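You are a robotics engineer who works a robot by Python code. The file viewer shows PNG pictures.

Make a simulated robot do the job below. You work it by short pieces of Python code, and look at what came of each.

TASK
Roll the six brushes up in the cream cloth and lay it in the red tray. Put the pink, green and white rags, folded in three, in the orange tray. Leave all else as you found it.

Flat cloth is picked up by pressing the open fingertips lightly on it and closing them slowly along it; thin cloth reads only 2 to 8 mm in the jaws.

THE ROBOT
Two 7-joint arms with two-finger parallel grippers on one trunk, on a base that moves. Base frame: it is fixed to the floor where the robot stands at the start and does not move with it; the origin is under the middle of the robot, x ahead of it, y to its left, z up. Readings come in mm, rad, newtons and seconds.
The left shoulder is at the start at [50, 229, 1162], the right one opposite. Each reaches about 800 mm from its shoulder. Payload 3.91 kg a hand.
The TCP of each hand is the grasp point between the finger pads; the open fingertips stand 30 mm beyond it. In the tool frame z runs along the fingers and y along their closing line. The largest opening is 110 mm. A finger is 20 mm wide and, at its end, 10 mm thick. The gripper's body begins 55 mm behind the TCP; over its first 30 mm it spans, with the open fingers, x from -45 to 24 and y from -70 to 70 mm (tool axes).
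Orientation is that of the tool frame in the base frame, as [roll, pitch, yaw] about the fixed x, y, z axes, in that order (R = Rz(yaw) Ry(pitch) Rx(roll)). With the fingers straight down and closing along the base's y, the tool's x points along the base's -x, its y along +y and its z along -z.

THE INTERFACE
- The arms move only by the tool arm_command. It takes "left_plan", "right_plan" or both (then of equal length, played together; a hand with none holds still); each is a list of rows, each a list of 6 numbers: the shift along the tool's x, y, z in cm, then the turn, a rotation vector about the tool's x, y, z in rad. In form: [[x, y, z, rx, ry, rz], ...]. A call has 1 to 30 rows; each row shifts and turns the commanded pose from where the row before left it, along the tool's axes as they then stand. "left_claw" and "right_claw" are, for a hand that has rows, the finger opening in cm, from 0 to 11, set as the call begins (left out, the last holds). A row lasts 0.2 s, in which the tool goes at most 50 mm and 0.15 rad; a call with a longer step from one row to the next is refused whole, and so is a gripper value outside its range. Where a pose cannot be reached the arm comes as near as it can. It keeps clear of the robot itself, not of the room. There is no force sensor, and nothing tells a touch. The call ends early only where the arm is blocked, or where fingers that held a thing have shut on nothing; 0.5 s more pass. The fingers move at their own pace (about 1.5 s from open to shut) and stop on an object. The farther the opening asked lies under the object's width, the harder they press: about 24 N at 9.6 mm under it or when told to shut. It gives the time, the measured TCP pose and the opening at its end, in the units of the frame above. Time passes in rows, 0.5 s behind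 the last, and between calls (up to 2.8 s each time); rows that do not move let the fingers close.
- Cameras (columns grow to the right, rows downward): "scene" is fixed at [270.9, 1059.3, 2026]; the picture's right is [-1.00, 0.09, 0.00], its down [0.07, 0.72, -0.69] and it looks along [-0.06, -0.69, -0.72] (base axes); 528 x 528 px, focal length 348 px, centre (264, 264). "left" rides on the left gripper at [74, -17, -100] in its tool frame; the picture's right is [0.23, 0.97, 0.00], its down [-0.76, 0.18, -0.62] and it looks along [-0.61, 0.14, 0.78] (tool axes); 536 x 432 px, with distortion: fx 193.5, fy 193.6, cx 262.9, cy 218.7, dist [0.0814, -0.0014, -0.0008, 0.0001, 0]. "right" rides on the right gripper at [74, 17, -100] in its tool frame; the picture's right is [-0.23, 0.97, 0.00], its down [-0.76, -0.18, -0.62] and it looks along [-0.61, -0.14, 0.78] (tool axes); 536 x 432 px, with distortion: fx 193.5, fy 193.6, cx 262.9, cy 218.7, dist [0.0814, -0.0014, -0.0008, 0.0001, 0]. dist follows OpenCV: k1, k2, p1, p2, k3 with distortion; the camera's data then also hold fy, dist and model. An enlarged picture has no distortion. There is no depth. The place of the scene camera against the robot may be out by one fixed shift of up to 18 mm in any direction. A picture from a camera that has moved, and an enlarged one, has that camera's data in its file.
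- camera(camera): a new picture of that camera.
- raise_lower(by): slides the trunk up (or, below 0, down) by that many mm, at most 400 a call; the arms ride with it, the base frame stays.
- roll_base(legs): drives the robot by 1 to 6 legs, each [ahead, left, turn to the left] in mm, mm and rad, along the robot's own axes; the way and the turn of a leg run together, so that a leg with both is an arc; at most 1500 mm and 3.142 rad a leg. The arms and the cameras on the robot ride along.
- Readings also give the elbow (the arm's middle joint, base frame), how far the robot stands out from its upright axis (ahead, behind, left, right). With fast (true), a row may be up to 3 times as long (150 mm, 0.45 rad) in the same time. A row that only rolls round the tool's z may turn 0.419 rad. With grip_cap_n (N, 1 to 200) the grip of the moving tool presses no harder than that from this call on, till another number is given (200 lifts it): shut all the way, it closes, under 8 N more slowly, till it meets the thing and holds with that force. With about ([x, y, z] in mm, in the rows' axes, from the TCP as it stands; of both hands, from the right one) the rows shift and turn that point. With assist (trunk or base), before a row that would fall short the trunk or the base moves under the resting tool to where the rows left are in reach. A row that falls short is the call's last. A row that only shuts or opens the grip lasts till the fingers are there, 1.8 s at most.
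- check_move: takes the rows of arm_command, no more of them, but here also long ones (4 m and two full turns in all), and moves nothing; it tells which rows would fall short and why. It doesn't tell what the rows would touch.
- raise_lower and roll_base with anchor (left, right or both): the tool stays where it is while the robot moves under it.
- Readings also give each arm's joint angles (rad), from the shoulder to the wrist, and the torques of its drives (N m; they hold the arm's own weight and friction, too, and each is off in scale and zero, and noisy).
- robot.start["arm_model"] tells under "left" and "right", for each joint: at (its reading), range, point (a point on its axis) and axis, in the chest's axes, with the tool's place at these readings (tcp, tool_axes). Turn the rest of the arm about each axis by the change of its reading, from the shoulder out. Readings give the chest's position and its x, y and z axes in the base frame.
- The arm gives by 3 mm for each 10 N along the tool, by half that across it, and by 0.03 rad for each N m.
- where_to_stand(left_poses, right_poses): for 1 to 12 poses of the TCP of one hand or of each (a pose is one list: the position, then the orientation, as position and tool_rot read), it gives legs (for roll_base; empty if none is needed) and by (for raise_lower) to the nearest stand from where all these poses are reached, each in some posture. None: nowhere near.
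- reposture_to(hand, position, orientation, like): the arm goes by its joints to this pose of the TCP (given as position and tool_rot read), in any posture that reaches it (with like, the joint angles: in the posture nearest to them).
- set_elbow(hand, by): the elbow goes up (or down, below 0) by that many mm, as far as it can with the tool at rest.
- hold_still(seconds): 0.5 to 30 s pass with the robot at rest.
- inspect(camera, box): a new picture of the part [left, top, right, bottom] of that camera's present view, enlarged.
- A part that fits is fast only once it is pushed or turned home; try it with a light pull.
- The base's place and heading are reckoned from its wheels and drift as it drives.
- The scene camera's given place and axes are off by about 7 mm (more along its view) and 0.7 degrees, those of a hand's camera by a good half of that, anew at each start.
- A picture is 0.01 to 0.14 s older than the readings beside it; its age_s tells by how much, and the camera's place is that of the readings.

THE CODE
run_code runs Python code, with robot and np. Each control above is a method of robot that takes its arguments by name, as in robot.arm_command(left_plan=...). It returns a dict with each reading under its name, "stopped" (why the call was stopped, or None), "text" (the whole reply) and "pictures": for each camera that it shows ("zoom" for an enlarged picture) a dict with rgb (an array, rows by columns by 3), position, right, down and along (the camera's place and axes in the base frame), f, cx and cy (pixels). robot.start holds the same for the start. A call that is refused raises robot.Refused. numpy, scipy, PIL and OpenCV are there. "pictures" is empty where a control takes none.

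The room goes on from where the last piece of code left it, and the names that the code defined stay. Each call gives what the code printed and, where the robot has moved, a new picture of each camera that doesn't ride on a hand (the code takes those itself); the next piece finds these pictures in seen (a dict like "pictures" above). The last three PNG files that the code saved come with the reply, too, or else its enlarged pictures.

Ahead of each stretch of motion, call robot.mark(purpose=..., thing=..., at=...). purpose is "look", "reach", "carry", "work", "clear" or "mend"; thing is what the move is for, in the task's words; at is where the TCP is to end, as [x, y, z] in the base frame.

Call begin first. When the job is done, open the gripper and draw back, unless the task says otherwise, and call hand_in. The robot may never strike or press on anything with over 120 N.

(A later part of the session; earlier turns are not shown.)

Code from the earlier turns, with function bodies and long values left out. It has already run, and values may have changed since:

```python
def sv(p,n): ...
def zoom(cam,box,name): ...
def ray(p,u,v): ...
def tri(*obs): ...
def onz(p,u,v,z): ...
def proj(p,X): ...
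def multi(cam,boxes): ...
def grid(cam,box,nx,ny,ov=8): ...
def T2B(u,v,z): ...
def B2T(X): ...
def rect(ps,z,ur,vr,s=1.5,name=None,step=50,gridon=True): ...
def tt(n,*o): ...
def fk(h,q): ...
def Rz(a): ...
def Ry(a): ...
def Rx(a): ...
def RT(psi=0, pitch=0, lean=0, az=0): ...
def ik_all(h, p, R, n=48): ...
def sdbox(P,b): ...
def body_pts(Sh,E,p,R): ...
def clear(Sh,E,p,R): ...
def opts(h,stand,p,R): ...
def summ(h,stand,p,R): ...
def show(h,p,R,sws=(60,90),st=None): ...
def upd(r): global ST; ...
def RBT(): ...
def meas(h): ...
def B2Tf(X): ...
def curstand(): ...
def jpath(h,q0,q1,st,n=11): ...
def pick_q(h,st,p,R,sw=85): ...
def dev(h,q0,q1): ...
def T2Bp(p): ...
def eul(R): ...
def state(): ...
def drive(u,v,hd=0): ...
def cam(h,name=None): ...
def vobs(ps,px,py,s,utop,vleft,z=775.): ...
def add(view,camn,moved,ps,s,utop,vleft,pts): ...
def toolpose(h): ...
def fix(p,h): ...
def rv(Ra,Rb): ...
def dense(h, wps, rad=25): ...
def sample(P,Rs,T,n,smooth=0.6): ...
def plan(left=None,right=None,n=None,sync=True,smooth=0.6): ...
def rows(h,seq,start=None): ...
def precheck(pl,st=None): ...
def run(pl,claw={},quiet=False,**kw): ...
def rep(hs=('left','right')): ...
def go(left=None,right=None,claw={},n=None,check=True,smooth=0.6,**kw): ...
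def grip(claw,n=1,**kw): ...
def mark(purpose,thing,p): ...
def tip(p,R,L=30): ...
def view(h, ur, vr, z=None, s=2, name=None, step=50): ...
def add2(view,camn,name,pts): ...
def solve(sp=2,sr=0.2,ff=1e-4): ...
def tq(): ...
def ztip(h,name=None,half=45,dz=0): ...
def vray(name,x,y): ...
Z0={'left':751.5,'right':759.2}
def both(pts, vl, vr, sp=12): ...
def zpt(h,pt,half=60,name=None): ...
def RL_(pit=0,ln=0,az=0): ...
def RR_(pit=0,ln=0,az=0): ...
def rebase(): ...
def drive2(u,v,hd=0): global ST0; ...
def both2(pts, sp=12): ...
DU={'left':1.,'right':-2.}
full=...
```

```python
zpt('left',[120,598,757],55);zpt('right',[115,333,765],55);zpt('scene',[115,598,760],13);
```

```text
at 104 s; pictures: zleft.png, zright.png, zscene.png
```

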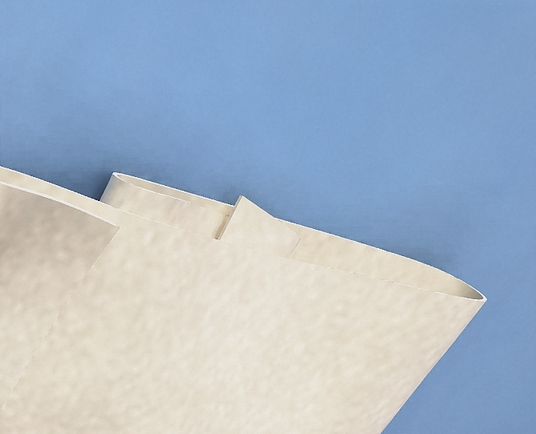

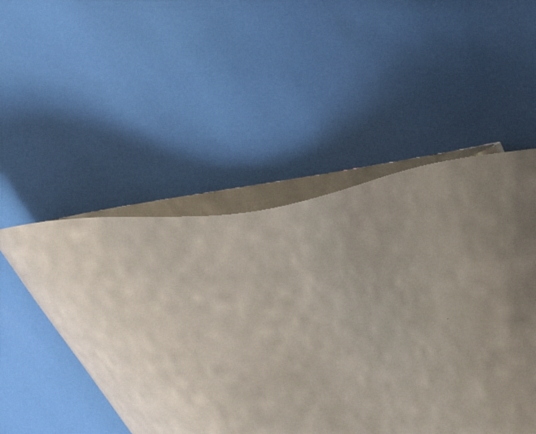

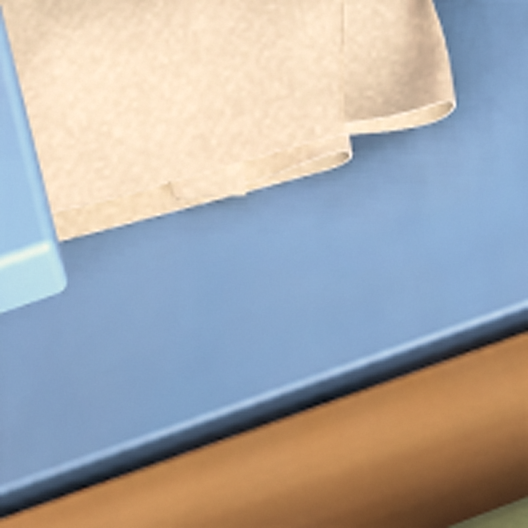

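```python
mark('reach','cream cloth',[128,490,815])
grip({'left':14},quiet=True)
go(left=[tip([52,547,785],RL_(10,6))+(12,)],right=[tip([56,422,769],RR_(12,12))+(12,)],check=False,quiet=True)
go(left=[tip([95,520,792],RL_(4,9))+(20,),tip([127,490,788],RL_(0,10,-4))+(14,)],right=[tip([56,422,770],RR_(10,18))+(12,),tip([56,422,770],RR_(8,20))+(12,)],claw={'left':104},n=7)
view('left',(0,250),(380,640),762,3);view('right',(0,300),(290,560),765,2.5);
```

```text
left 7 rows; min clearance (46, 'shelf', 6, 75) min margin 0.32 end q [ 1.    0.66 -1.36  1.83  1.19 -1.38 -0.52]
right 7 rows; min clearance (57, 'shelf', 0, 85) min margin 0.54 end q [ 1.18  0.4  -1.81  1.96  0.89 -1.03  0.13]
 t107.7 left [128.8 493.5 818.2] err [ 1.5 -1.7  0.7] [-0.2  0.1  0.1] w 104.0 q [ 0.96  0.65 -1.31  1.82  1.17 -1.41 -0.53] Ez 1017 zc 1162
 t107.7 right [ 50.7 412.  798.6] err [-1.4  0.3  0.7] [-0.1 -0.   0.2] w 2.0 q [ 1.19  0.4  -1.83  1.97  0.9  -1.02  0.14] Ez 1049 zc 1162
at 108 s; pictures: scene, vleft.png, vright.png
```

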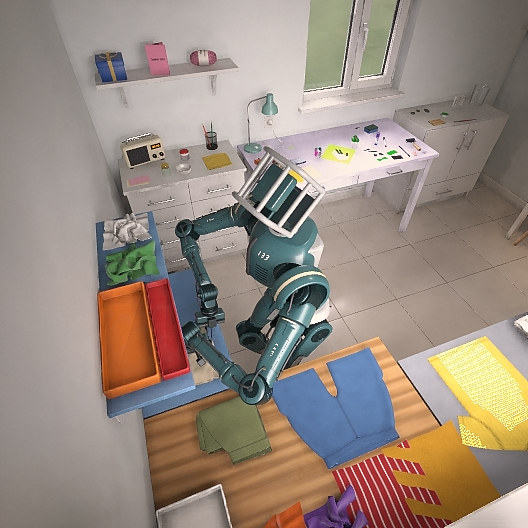

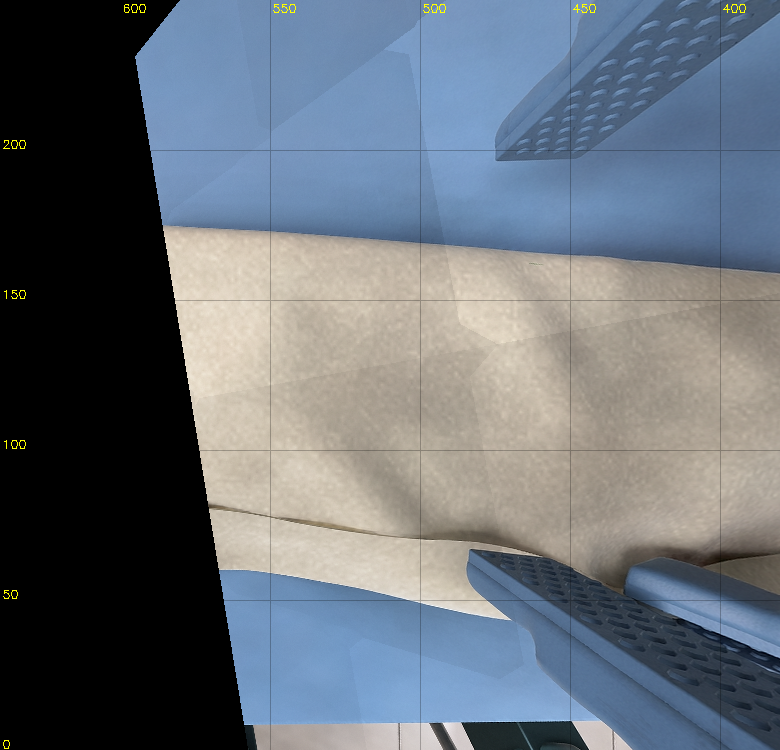

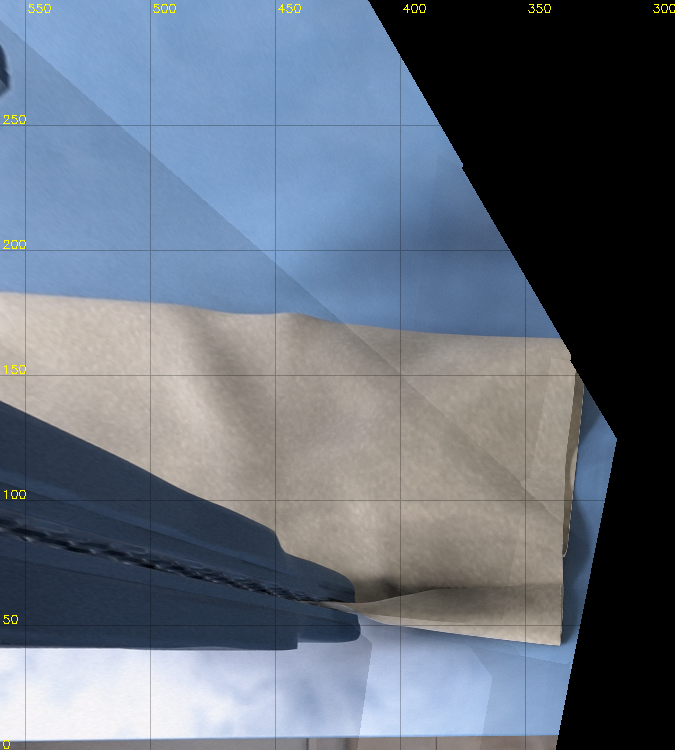

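```python
mark('work','cream cloth',[108,493,789])
go(left=[tip([124,488,759],RL_(0,10,-3))+(10,)],check=False)
view('left',(0,250),(380,640),762,3,'a')
go(left=[tip([114,488,759],RL_(0,10,-3))+(2.5,)],claw={'left':80},check=False,grip_cap_n=7)
view('left',(0,250),(380,640),762,3);zoom('scene',[175,320,240,400],'s');
```

```text
t108.6 left [126.1 492.4 789.8] err [ 1.8 -0.8  1.3] [-0.1  0.1  0.1] w 104.0 q [ 0.91  0.64 -1.33  1.78  1.12 -1.36 -0.53] Ez 1005 zc 1162
 t109.9 left [116.  492.3 789.3] err [ 1.7 -0.9  0.8] [-0.1 -0.   0.1] w 86.4 q [ 0.9   0.65 -1.34  1.82  1.1  -1.36 -0.5 ] Ez 1004 zc 1162
s (528, 528, 3) {'position': array([ 270.9, 1059.3, 2026. ]), 'right': array([-1.  ,  0.09,  0.  ]), 'down': array([ 0.07,  0.72, -0.69]), 'along': array([-0.06, -0.69, -0.72]), 'f': 2296.5, 'cx': 636.9, 'cy': -369.6, 'age_s': 0.08}
at 110 s; pictures: scene, a.png, vleft.png, s.png
```

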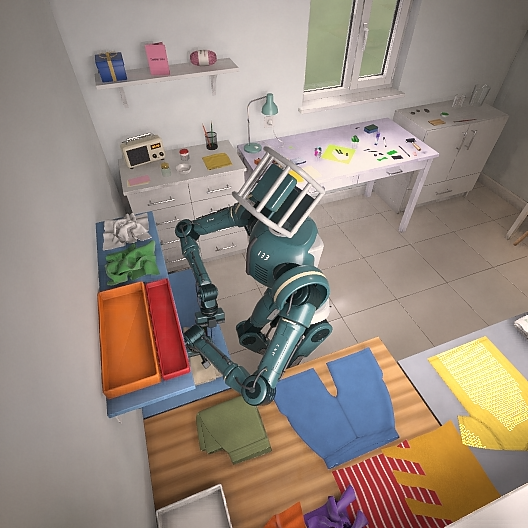

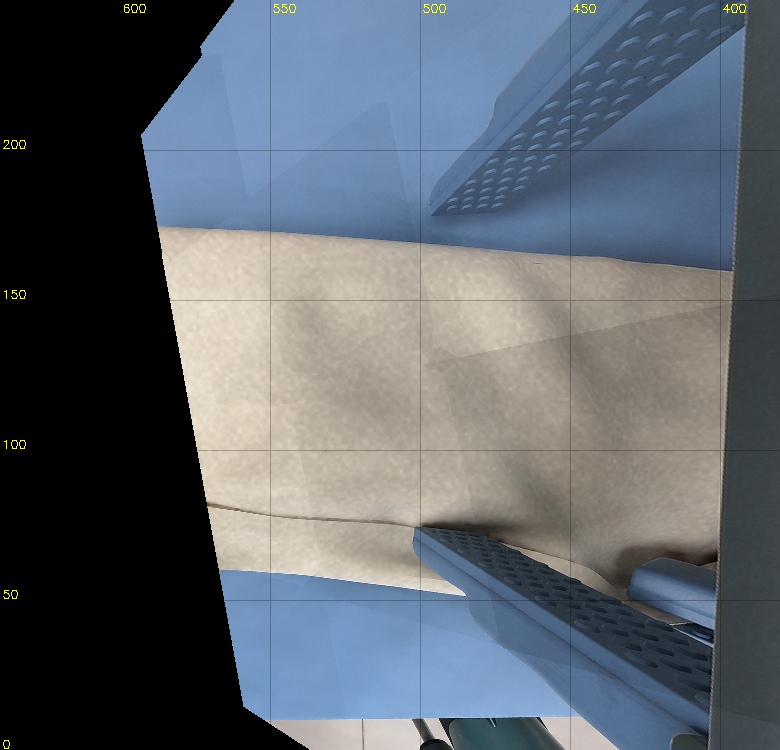

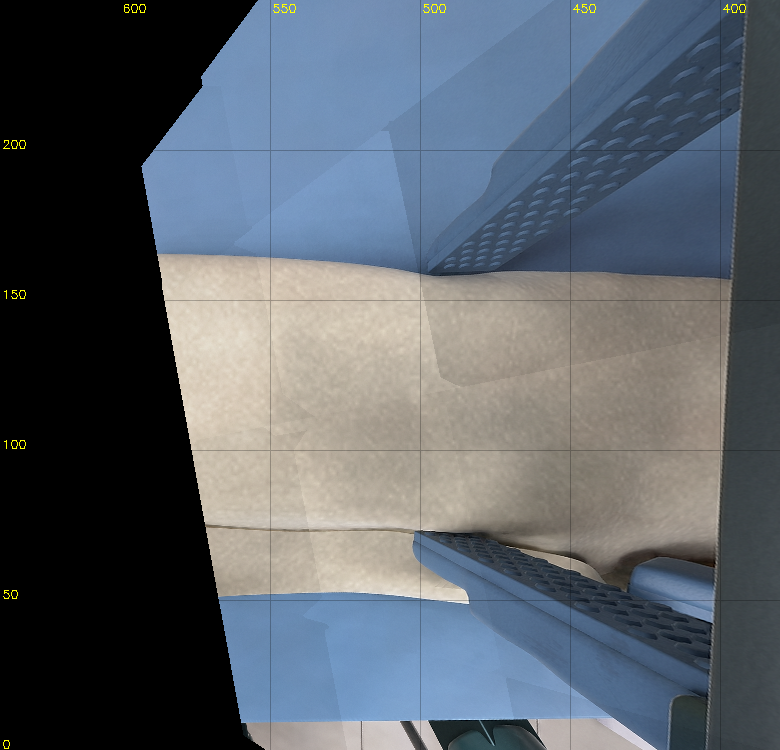

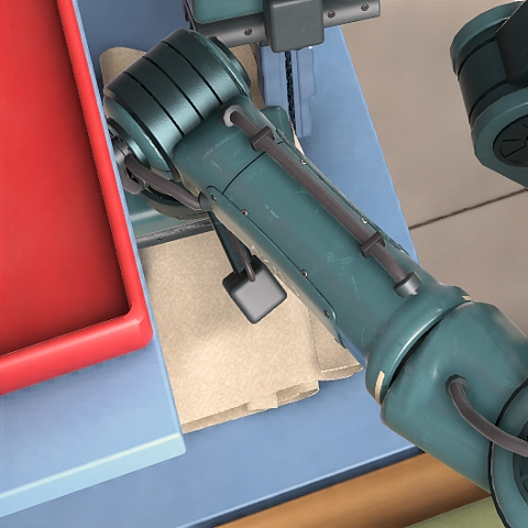

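```python
go(left=[tip([113,488,765],RL_(0,10,-3))+(3,),tip([107,488,767],RL_(0,10,-3))+(3,)],claw={'left':62},check=False,grip_cap_n=7)
view('left',(0,250),(380,640),762,3);zoom('scene',[175,320,240,400],'s');
```

```text
t111.5 left [108.8 492.4 797.4] err [ 1.5 -0.8  0.9] [-0.  -0.   0.1] w 64.3 q [ 0.9   0.66 -1.33  1.86  1.1  -1.38 -0.48] Ez 1006 zc 1162
s (528, 528, 3) {'position': array([ 270.9, 1059.3, 2026. ]), 'right': array([-1.  ,  0.09,  0.  ]), 'down': array([ 0.07,  0.72, -0.69]), 'along': array([-0.06, -0.69, -0.72]), 'f': 2296.5, 'cx': 636.9, 'cy': -369.6, 'age_s': 0.076}
at 112 s; pictures: scene, vleft.png, s.png
```

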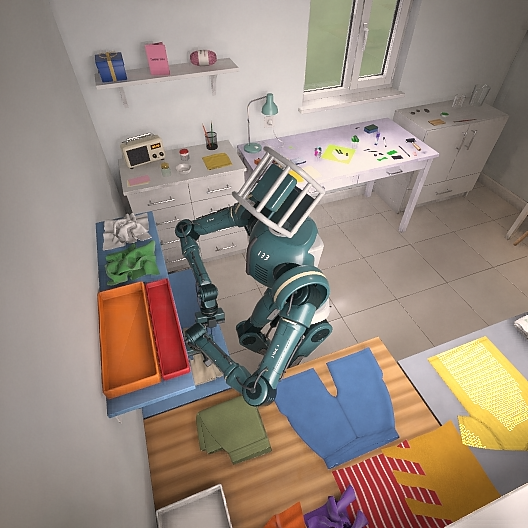

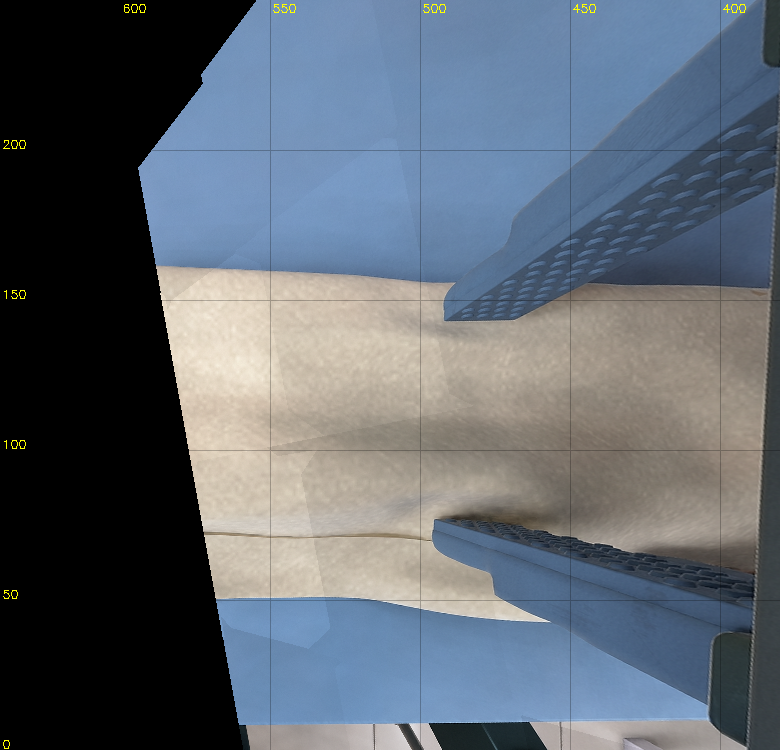

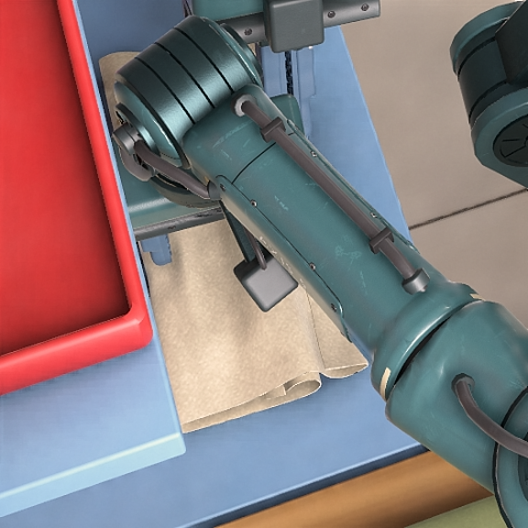

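```python
mark('mend','cream cloth',[110,493,784])
go(left=[tip([112,488,772],RL_(0,8,-2))+(3,),tip([115,488,772],RL_(0,8,-2))+(1.5,)],claw={'left':104},check=False,grip_cap_n=200,n=4)
go(left=[tip([115,488,752.5],RL_(0,7,-2))+(9,)],check=False)
view('left',(0,250),(380,640),762,3,'a')
go(left=[tip([109,488,752.8],RL_(0,7,-2))+(2,)],claw={'left':66},check=False,grip_cap_n=14)
view('left',(0,250),(380,640),762,3);zoom('scene',[175,320,240,400],'s');
```

```text
t113.5 left [116.8 491.  802.9] err [ 1.7 -1.1  1.2] [-0. -0. -0.] w 103.7 q [ 0.93  0.64 -1.33  1.84  1.1  -1.42 -0.46] Ez 1009 zc 1162
 t114.5 left [116.3 490.5 784.2] err [ 1.2 -1.1  1.9] [-0.5  0.  -0.1] w 103.7 q [ 0.9   0.62 -1.35  1.8   1.07 -1.39 -0.47] Ez 1002 zc 1162
 t115.7 left [110.4 490.4 784. ] err [ 1.2 -1.2  1.4] [0.  0.2 0.4] w 73.8 q [ 0.9   0.62 -1.36  1.82  1.06 -1.4  -0.44] Ez 1001 zc 1162
s (528, 528, 3) {'position': array([ 270.9, 1059.3, 2026. ]), 'right': array([-1.  ,  0.09,  0.  ]), 'down': array([ 0.07,  0.72, -0.69]), 'along': array([-0.06, -0.69, -0.72]), 'f': 2296.5, 'cx': 636.9, 'cy': -369.6, 'age_s': 0.111}
at 116 s; pictures: scene, a.png, vleft.png, s.png
```

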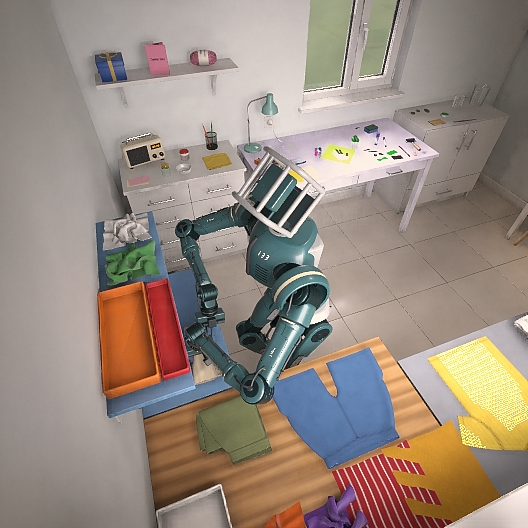

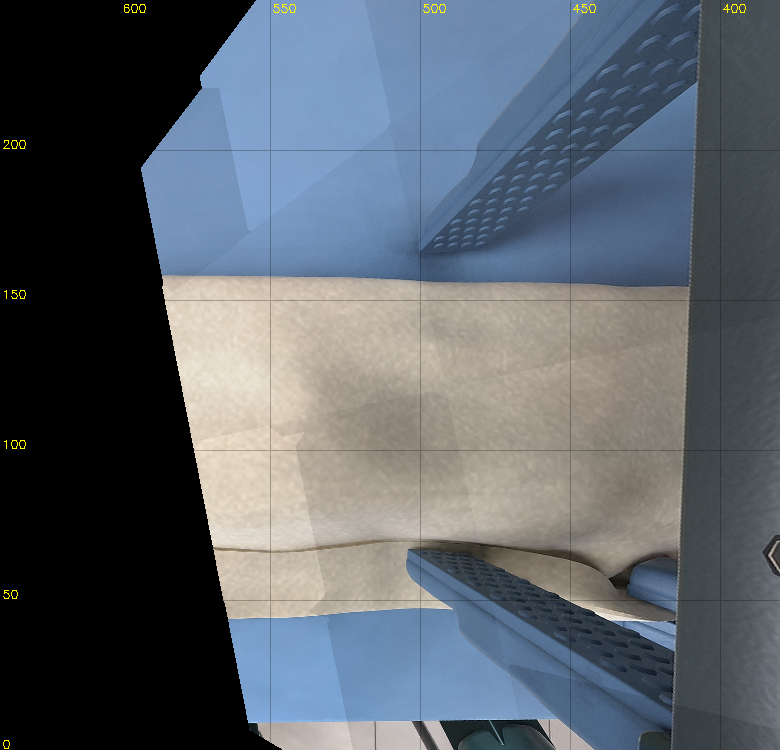

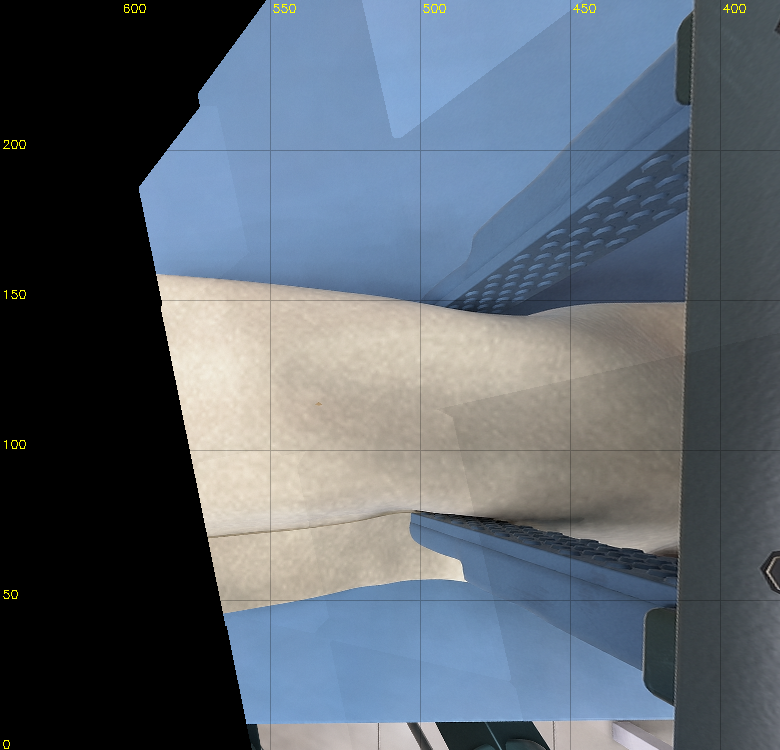

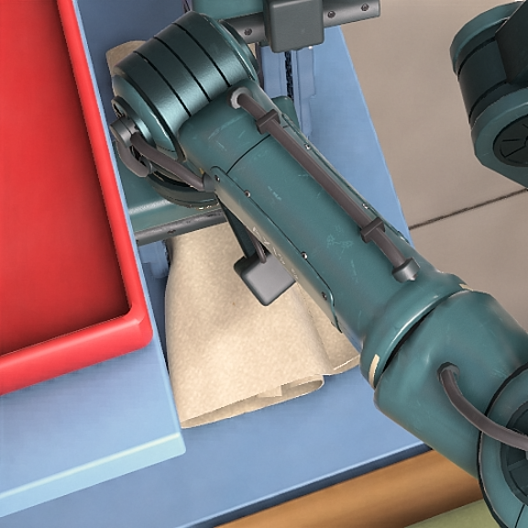

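```python
go(left=[tip([97,488,753],RL_(0,7,-2))+(2.5,)],claw={'left':46},check=False,grip_cap_n=16)
view('left',(0,250),(380,640),765,3);view('right',(0,300),(290,560),770,2.5);zoom('scene',[175,320,240,400],'s');
```

```text
t117.6 left [ 99.  490.9 784.4] err [ 1.9 -0.7  1.6] [ 0.  -0.1  0.4] w 46.6 q [ 0.89  0.64 -1.36  1.87  1.04 -1.41 -0.41] Ez 1000 zc 1162
s (528, 528, 3) {'position': array([ 270.9, 1059.3, 2026. ]), 'right': array([-1.  ,  0.09,  0.  ]), 'down': array([ 0.07,  0.72, -0.69]), 'along': array([-0.06, -0.69, -0.72]), 'f': 2296.5, 'cx': 636.9, 'cy': -369.6, 'age_s': 0.109}
at 118 s; pictures: scene, vleft.png, vright.png, s.png
```

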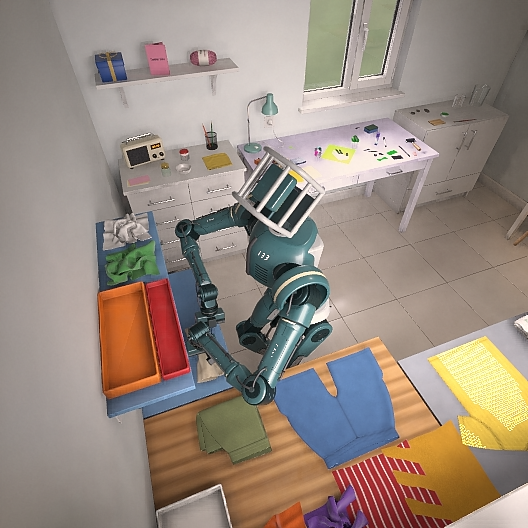

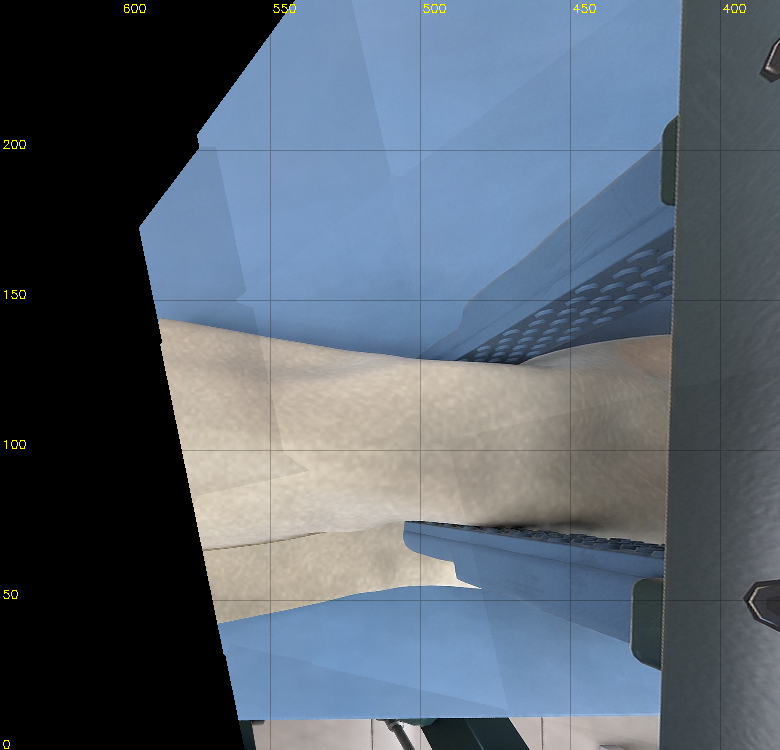

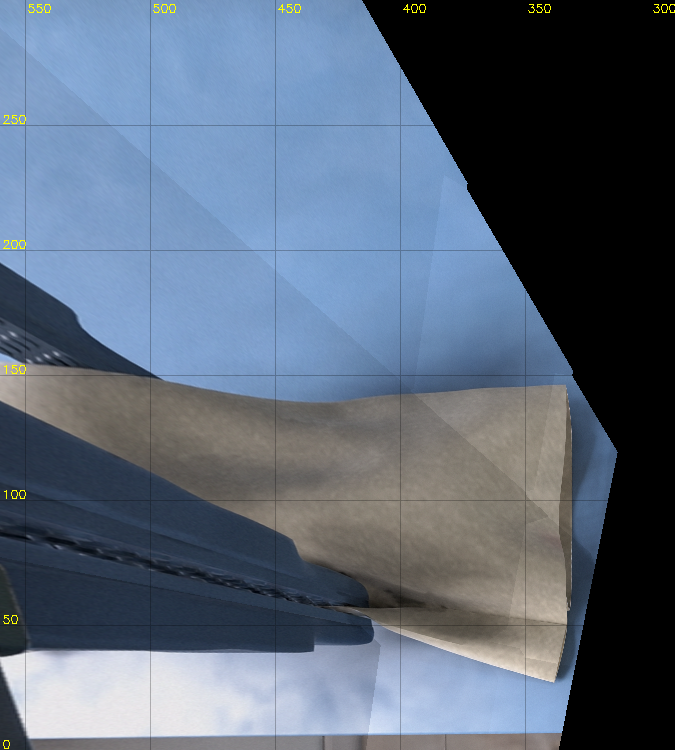

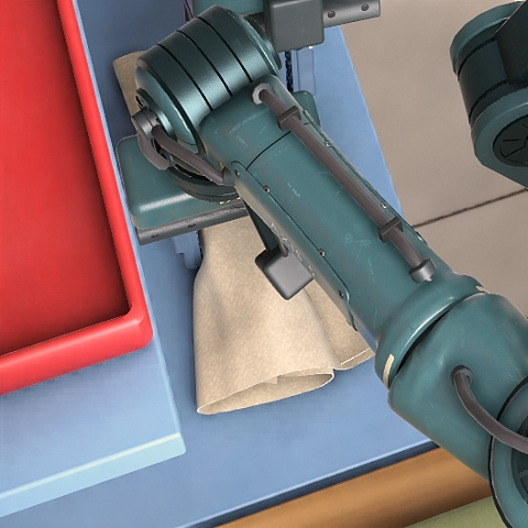

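```python
mark('work','cream cloth',[25,412,798])
go(left=[tip([97,488,756],RL_(0,7,-2))+(3,)],claw={'left':50},check=False,quiet=True)
go(right=[tip([32,422,769],RR_(8,20))+(4,)],check=False)
view('left',(-20,230),(380,640),765,3);view('right',(-20,280),(290,560),770,2.5);zoom('scene',[175,320,240,400],'s');
```

```text
t120.5 right [ 26.9 411.9 797.1] err [-1.2  0.1  0.2] [-0.1 -0.1  0.3] w 2.0 q [ 1.16  0.4  -1.84  2.03  0.83 -1.06  0.2 ] Ez 1041 zc 1162
s (528, 528, 3) {'position': array([ 270.9, 1059.3, 2026. ]), 'right': array([-1.  ,  0.09,  0.  ]), 'down': array([ 0.07,  0.72, -0.69]), 'along': array([-0.06, -0.69, -0.72]), 'f': 2296.5, 'cx': 636.9, 'cy': -369.6, 'age_s': 0.075}
at 121 s; pictures: scene, vleft.png, vright.png, s.png
```

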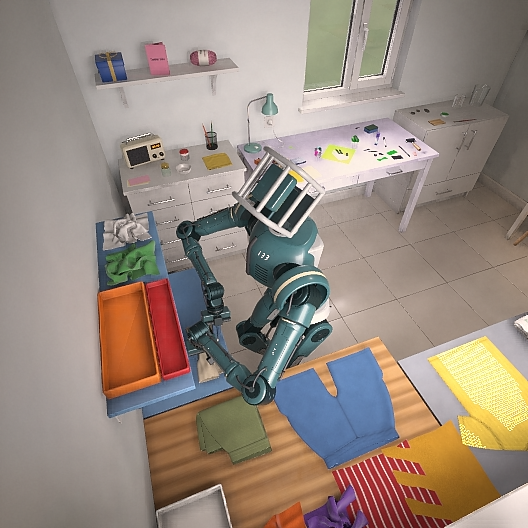

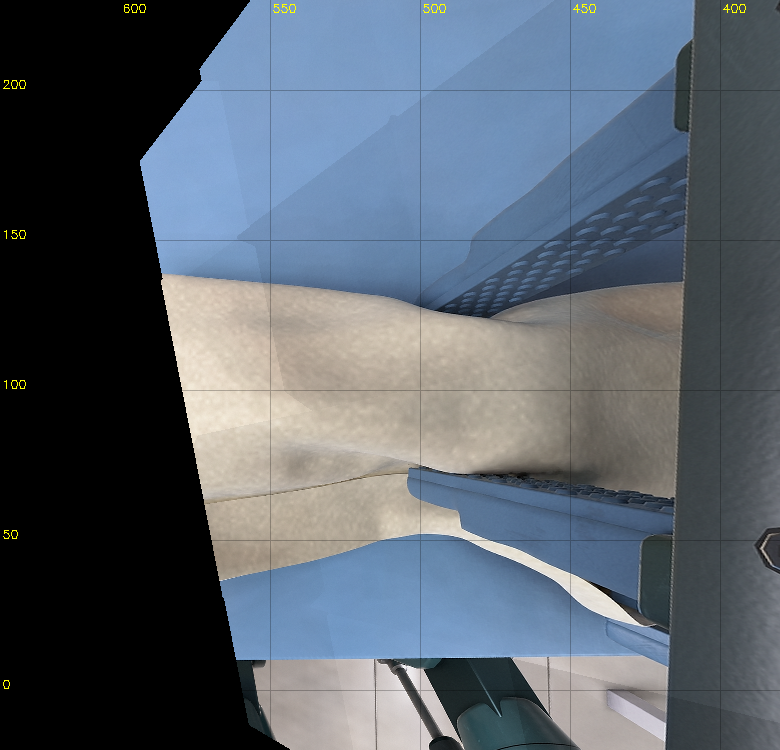

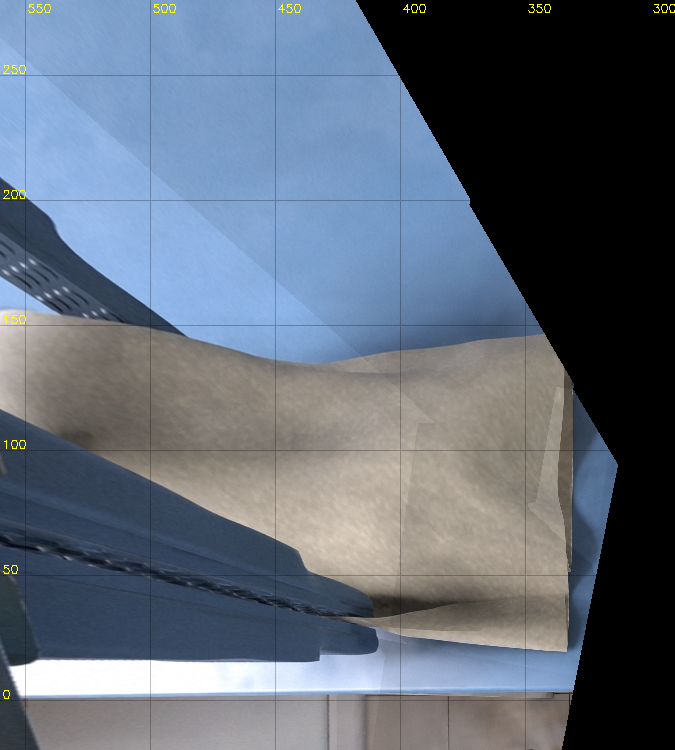

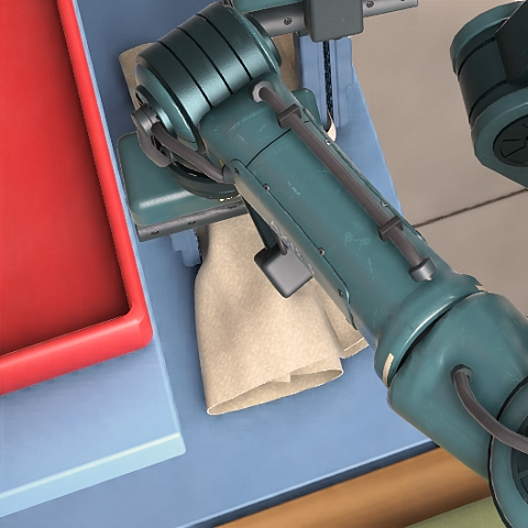

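```python
zpt('scene',[95,570,770],17);cam('left','l1');cam('right','r1');
```

```text
at 121 s; pictures: zscene.png, l1.png, r1.png
```

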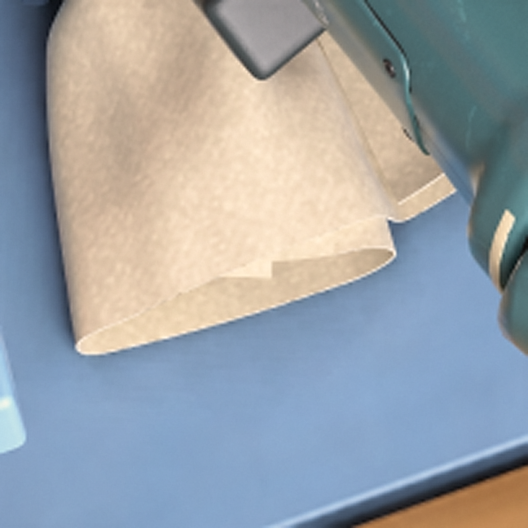

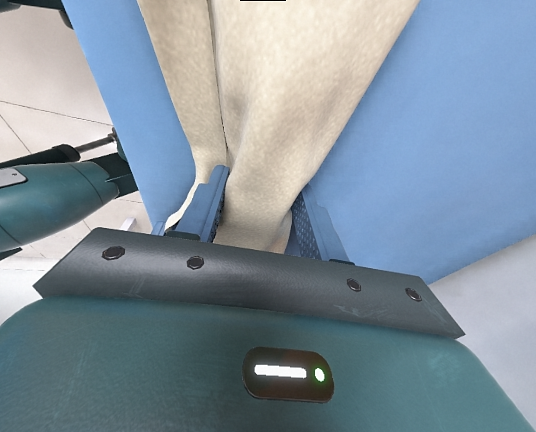

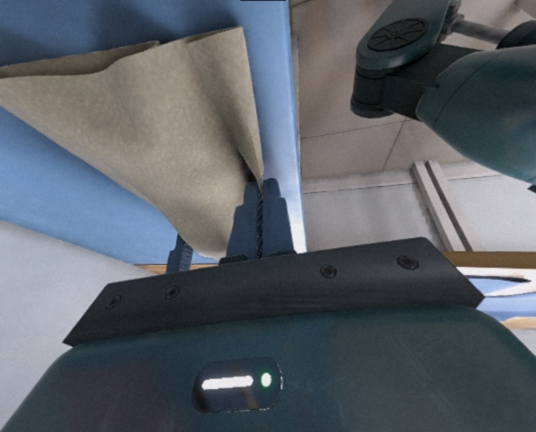

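```python
zoom('right',[0,20,170,110],'a');zoom('right',[90,15,260,110],'b');
```

```text
a (434, 536, 3) {'position': array([387.8, 167.3, 863.5]), 'right': array([-1.  , -0.04, -0.06]), 'down': array([-0.07,  0.5 ,  0.86]), 'along': array([-0.01,  0.86, -0.51]), 'f': 707.6, 'cx': 848.2, 'cy': 725.1, 'age_s': 0.029}
b (434, 536, 3) {'position': array([387.8, 167.3, 863.5]), 'right': array([-1.  , -0.04, -0.06]), 'down': array([-0.07,  0.5 ,  0.86]), 'along': array([-0.01,  0.86, -0.51]), 'f': 657.3, 'cx': 545.2, 'cy': 681.5, 'age_s': 0.029}
at 121 s; pictures: a.png, b.png
```

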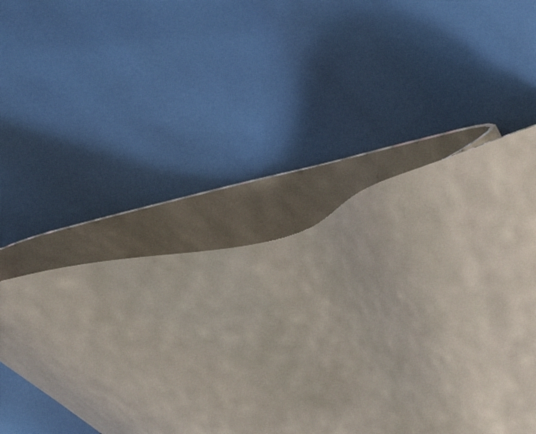

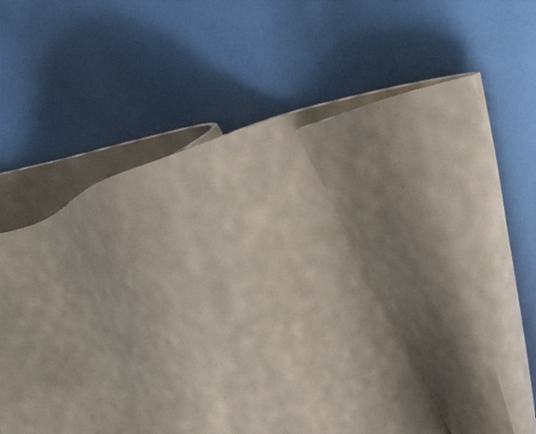

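```python
go(left=[tip([97,488,753.5],RL_(0,7,-2))+(3,)],claw={'left':38},check=False,grip_cap_n=12,n=3)
view('left',(-20,230),(380,640),765,3,'a')
go(right=[tip([18,424,768],RR_(8,20))+(4,)],check=False)
view('left',(-20,230),(380,640),765,3);view('right',(-20,280),(290,560),770,2.5);
```

```text
t122.0 left [ 98.3 490.4 785.7] err [ 1.1 -1.2  2.4] [-0.2 -0.  -0.1] w 40.8 q [ 0.89  0.64 -1.36  1.87  1.04 -1.41 -0.42] Ez 1000 zc 1162
 t124.1 right [ 15.5 414.6 796.4] err [1.4 0.9 0.5] [ 0.2 -0.3 -0.3] w 2.7 q [ 1.16  0.39 -1.85  2.06  0.78 -1.08  0.26] Ez 1038 zc 1162
at 128 s; pictures: scene, a.png, vleft.png, vright.png
```

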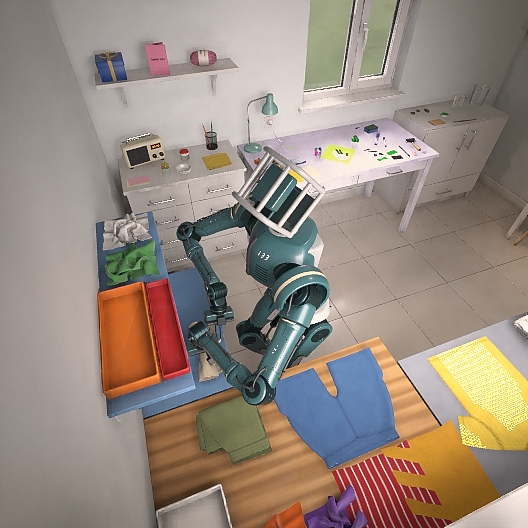

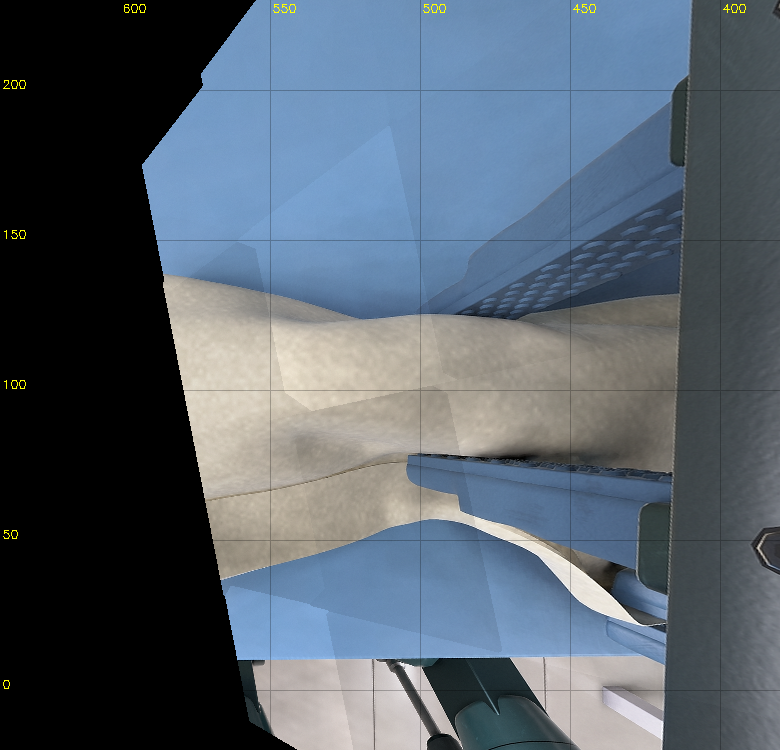

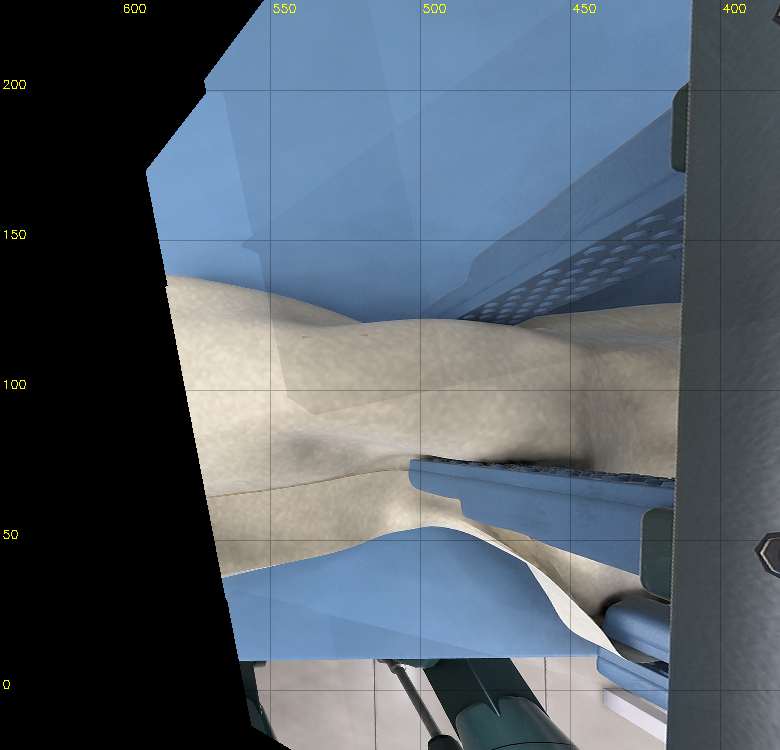

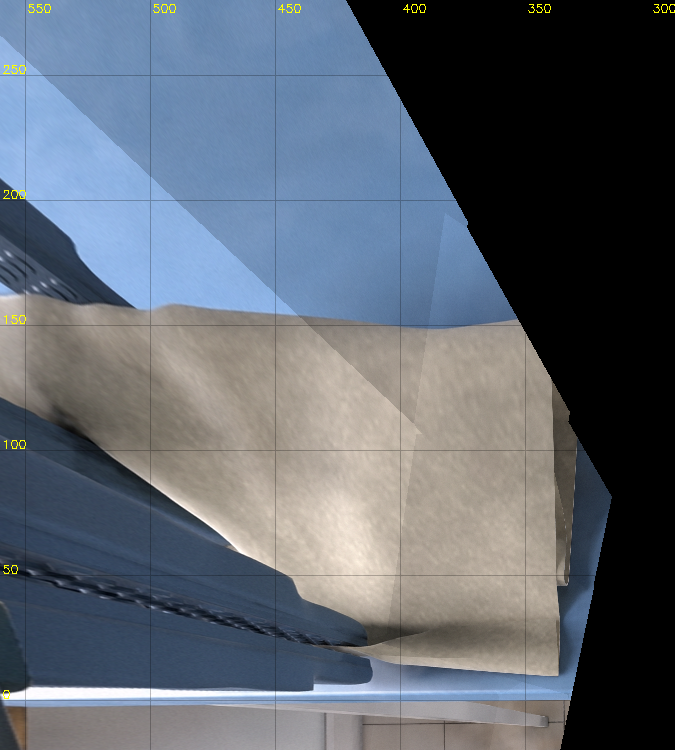

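```python
mark('reach','roll',[98,403,794])
go(right=[tip([22,424,768],RR_(8,20))+(4,)],claw={'right':14},check=False,quiet=True,n=2,grip_cap_n=200)
go(right=[tip([14,420,800],RR_(6,20))+(14,),tip([55,410,815],RR_(2,18))+(18,),tip([98,408,815],RR_(0,16))+(14,)],check=True)
go(right=[tip([98,408,810],RR_(0,16))+(5,)],claw={'right':92},check=False,n=3)
view('left',(-20,230),(380,640),765,3);view('right',(-20,230),(290,560),770,3);
```

```text
right 9 rows; min clearance (35, 'shelf', 8, 85) min margin 0.41 end q [ 1.27  0.4  -1.67  1.82  1.28 -1.16 -0.13]
 t130.9 right [ 97.2 400.  844.3] err [-0.8  0.3  0.5] [0.5 0.1 0. ] w 13.6 q [ 1.32  0.4  -1.73  1.83  1.32 -1.1  -0.12] Ez 1087 zc 1162
 t132.1 right [ 97.2 399.7 839.2] err [-0.8 -0.   0.4] [0.1 0.3 0.1] w 84.0 q [ 1.31  0.39 -1.74  1.81  1.31 -1.1  -0.12] Ez 1085 zc 1162
at 132 s; pictures: scene, vleft.png, vright.png
```

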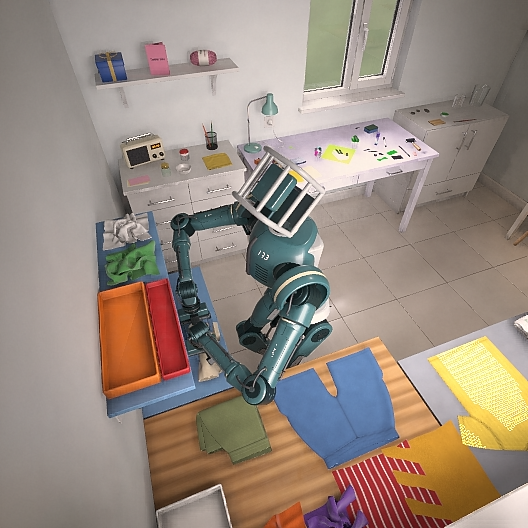

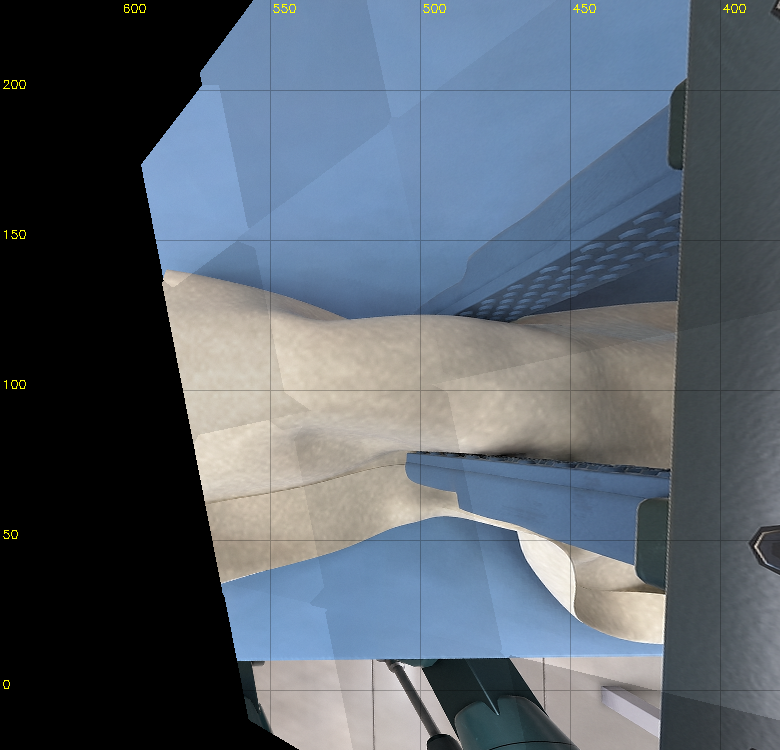

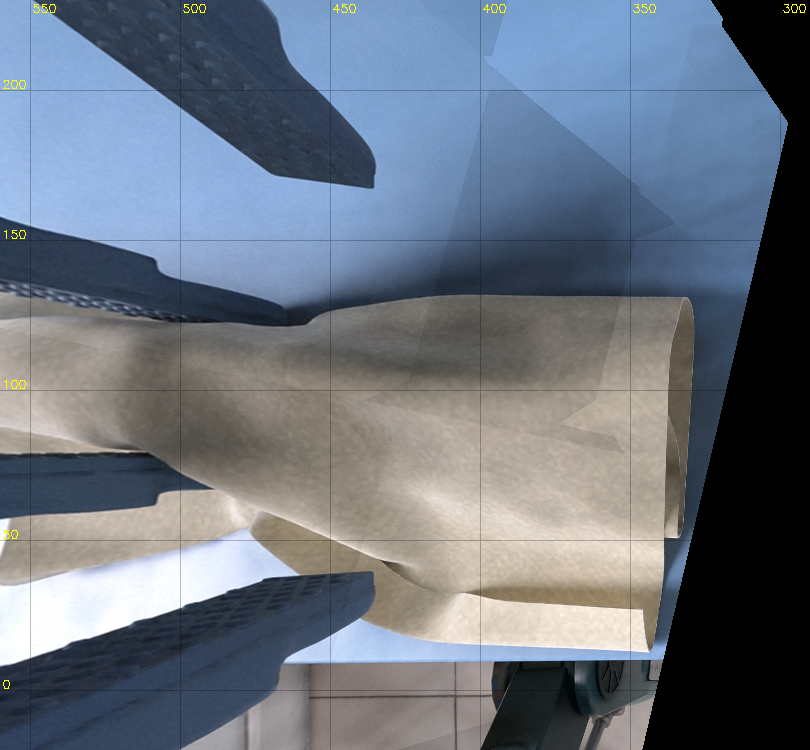

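```python
mark('work','roll',[98,402,794])
go(right=[tip([94,408,790],RR_(0,14))+(12,),tip([94,408,764.5],RR_(0,13))+(9,)],check=False)
view('right',(-20,230),(290,560),770,3,'a')
go(right=[tip([99,408,764.5],RR_(0,13))+(1.5,)],claw={'right':38},check=False,grip_cap_n=14)
rep();view('left',(-20,230),(380,640),765,3);view('right',(-20,230),(290,560),770,3);
```

```text
t133.7 right [ 93.  401.5 794. ] err [-1.   0.3  0.3] [0.5 0.1 0.1] w 92.1 q [ 1.25  0.34 -1.79  1.74  1.23 -1.08 -0.11] Ez 1063 zc 1162
 t135.7 right [ 98.2 401.4 794.2] err [-0.8  0.2  0.5] [0.  0.4 0.2] w 61.9 q [ 1.25  0.33 -1.78  1.71  1.25 -1.08 -0.13] Ez 1064 zc 1162
 t135.7 left [ 98.9 490.5 785.2] err [ 1.8 -1.2  1.9] [-0.2 -0.1 -0. ] w 39.8 q [ 0.88  0.64 -1.36  1.87  1.04 -1.4  -0.42] Ez 1001 zc 1162
 t135.7 right [ 98.2 401.4 794.2] err [-0.8  0.2  0.5] [0.  0.4 0.2] w 61.9 q [ 1.25  0.33 -1.78  1.71  1.25 -1.08 -0.13] Ez 1064 zc 1162
at 138 s; pictures: scene, a.png, vleft.png, vright.png
```

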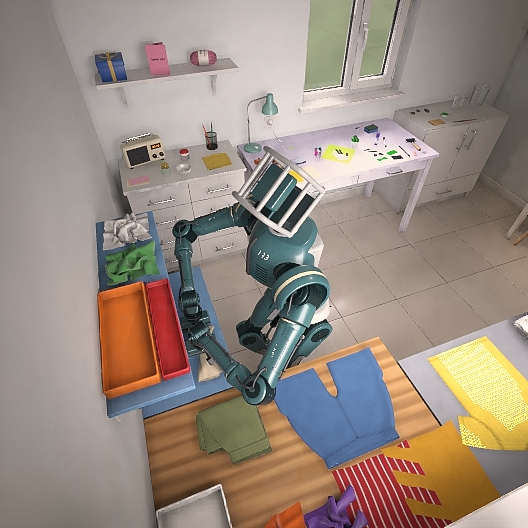

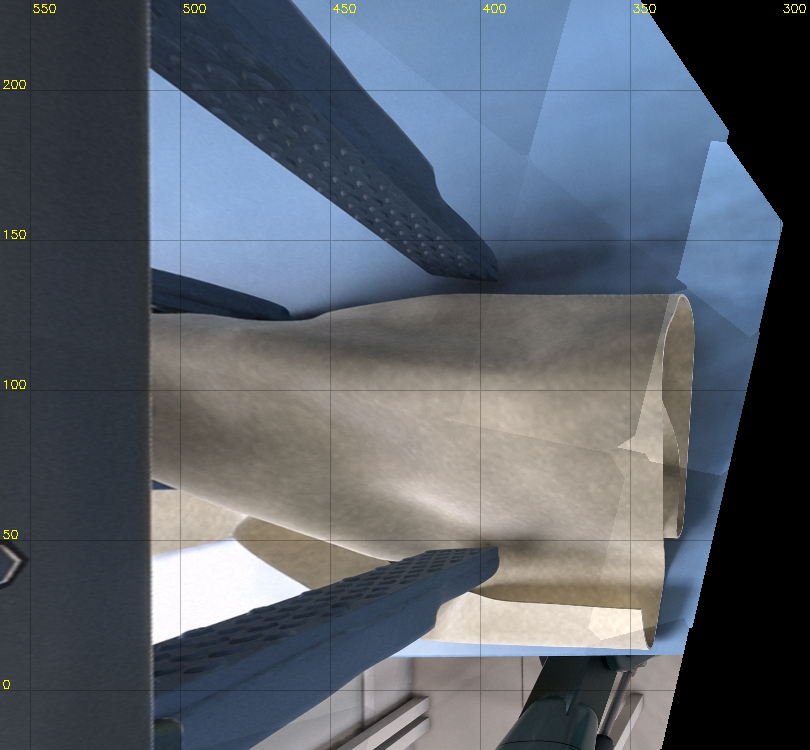

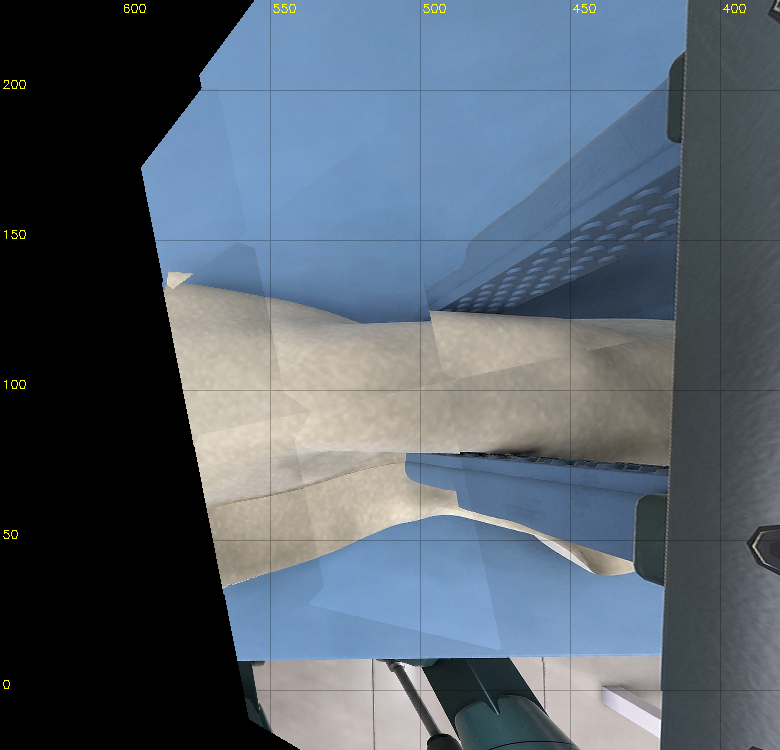

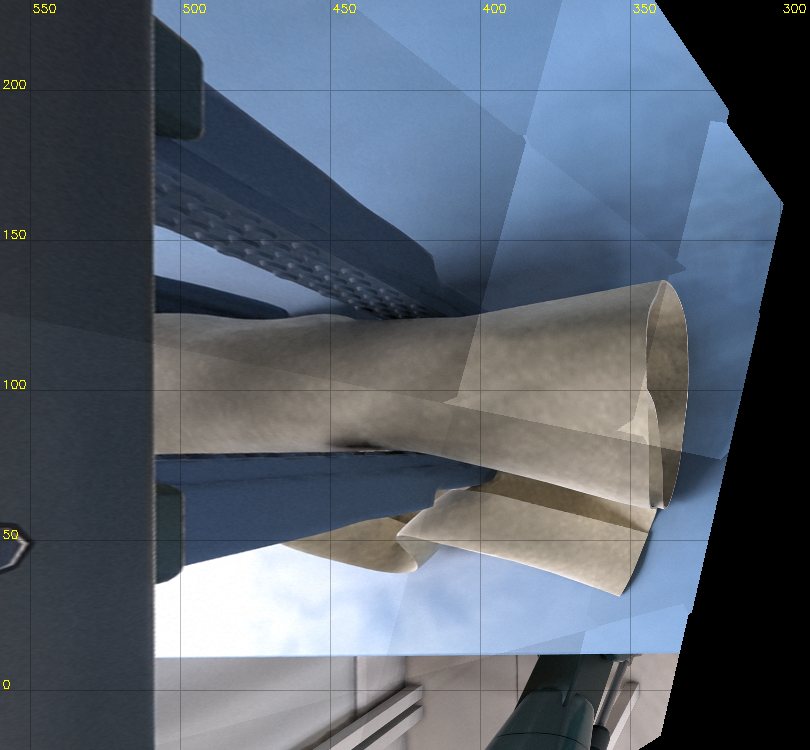

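```python
zpt('right',[98,342,775],62);zpt('scene',[98,590,765],13);print(robot.camera(camera='right')['text'])
```

```text
taken
at 138 s; pictures: zright.png, zscene.png
```

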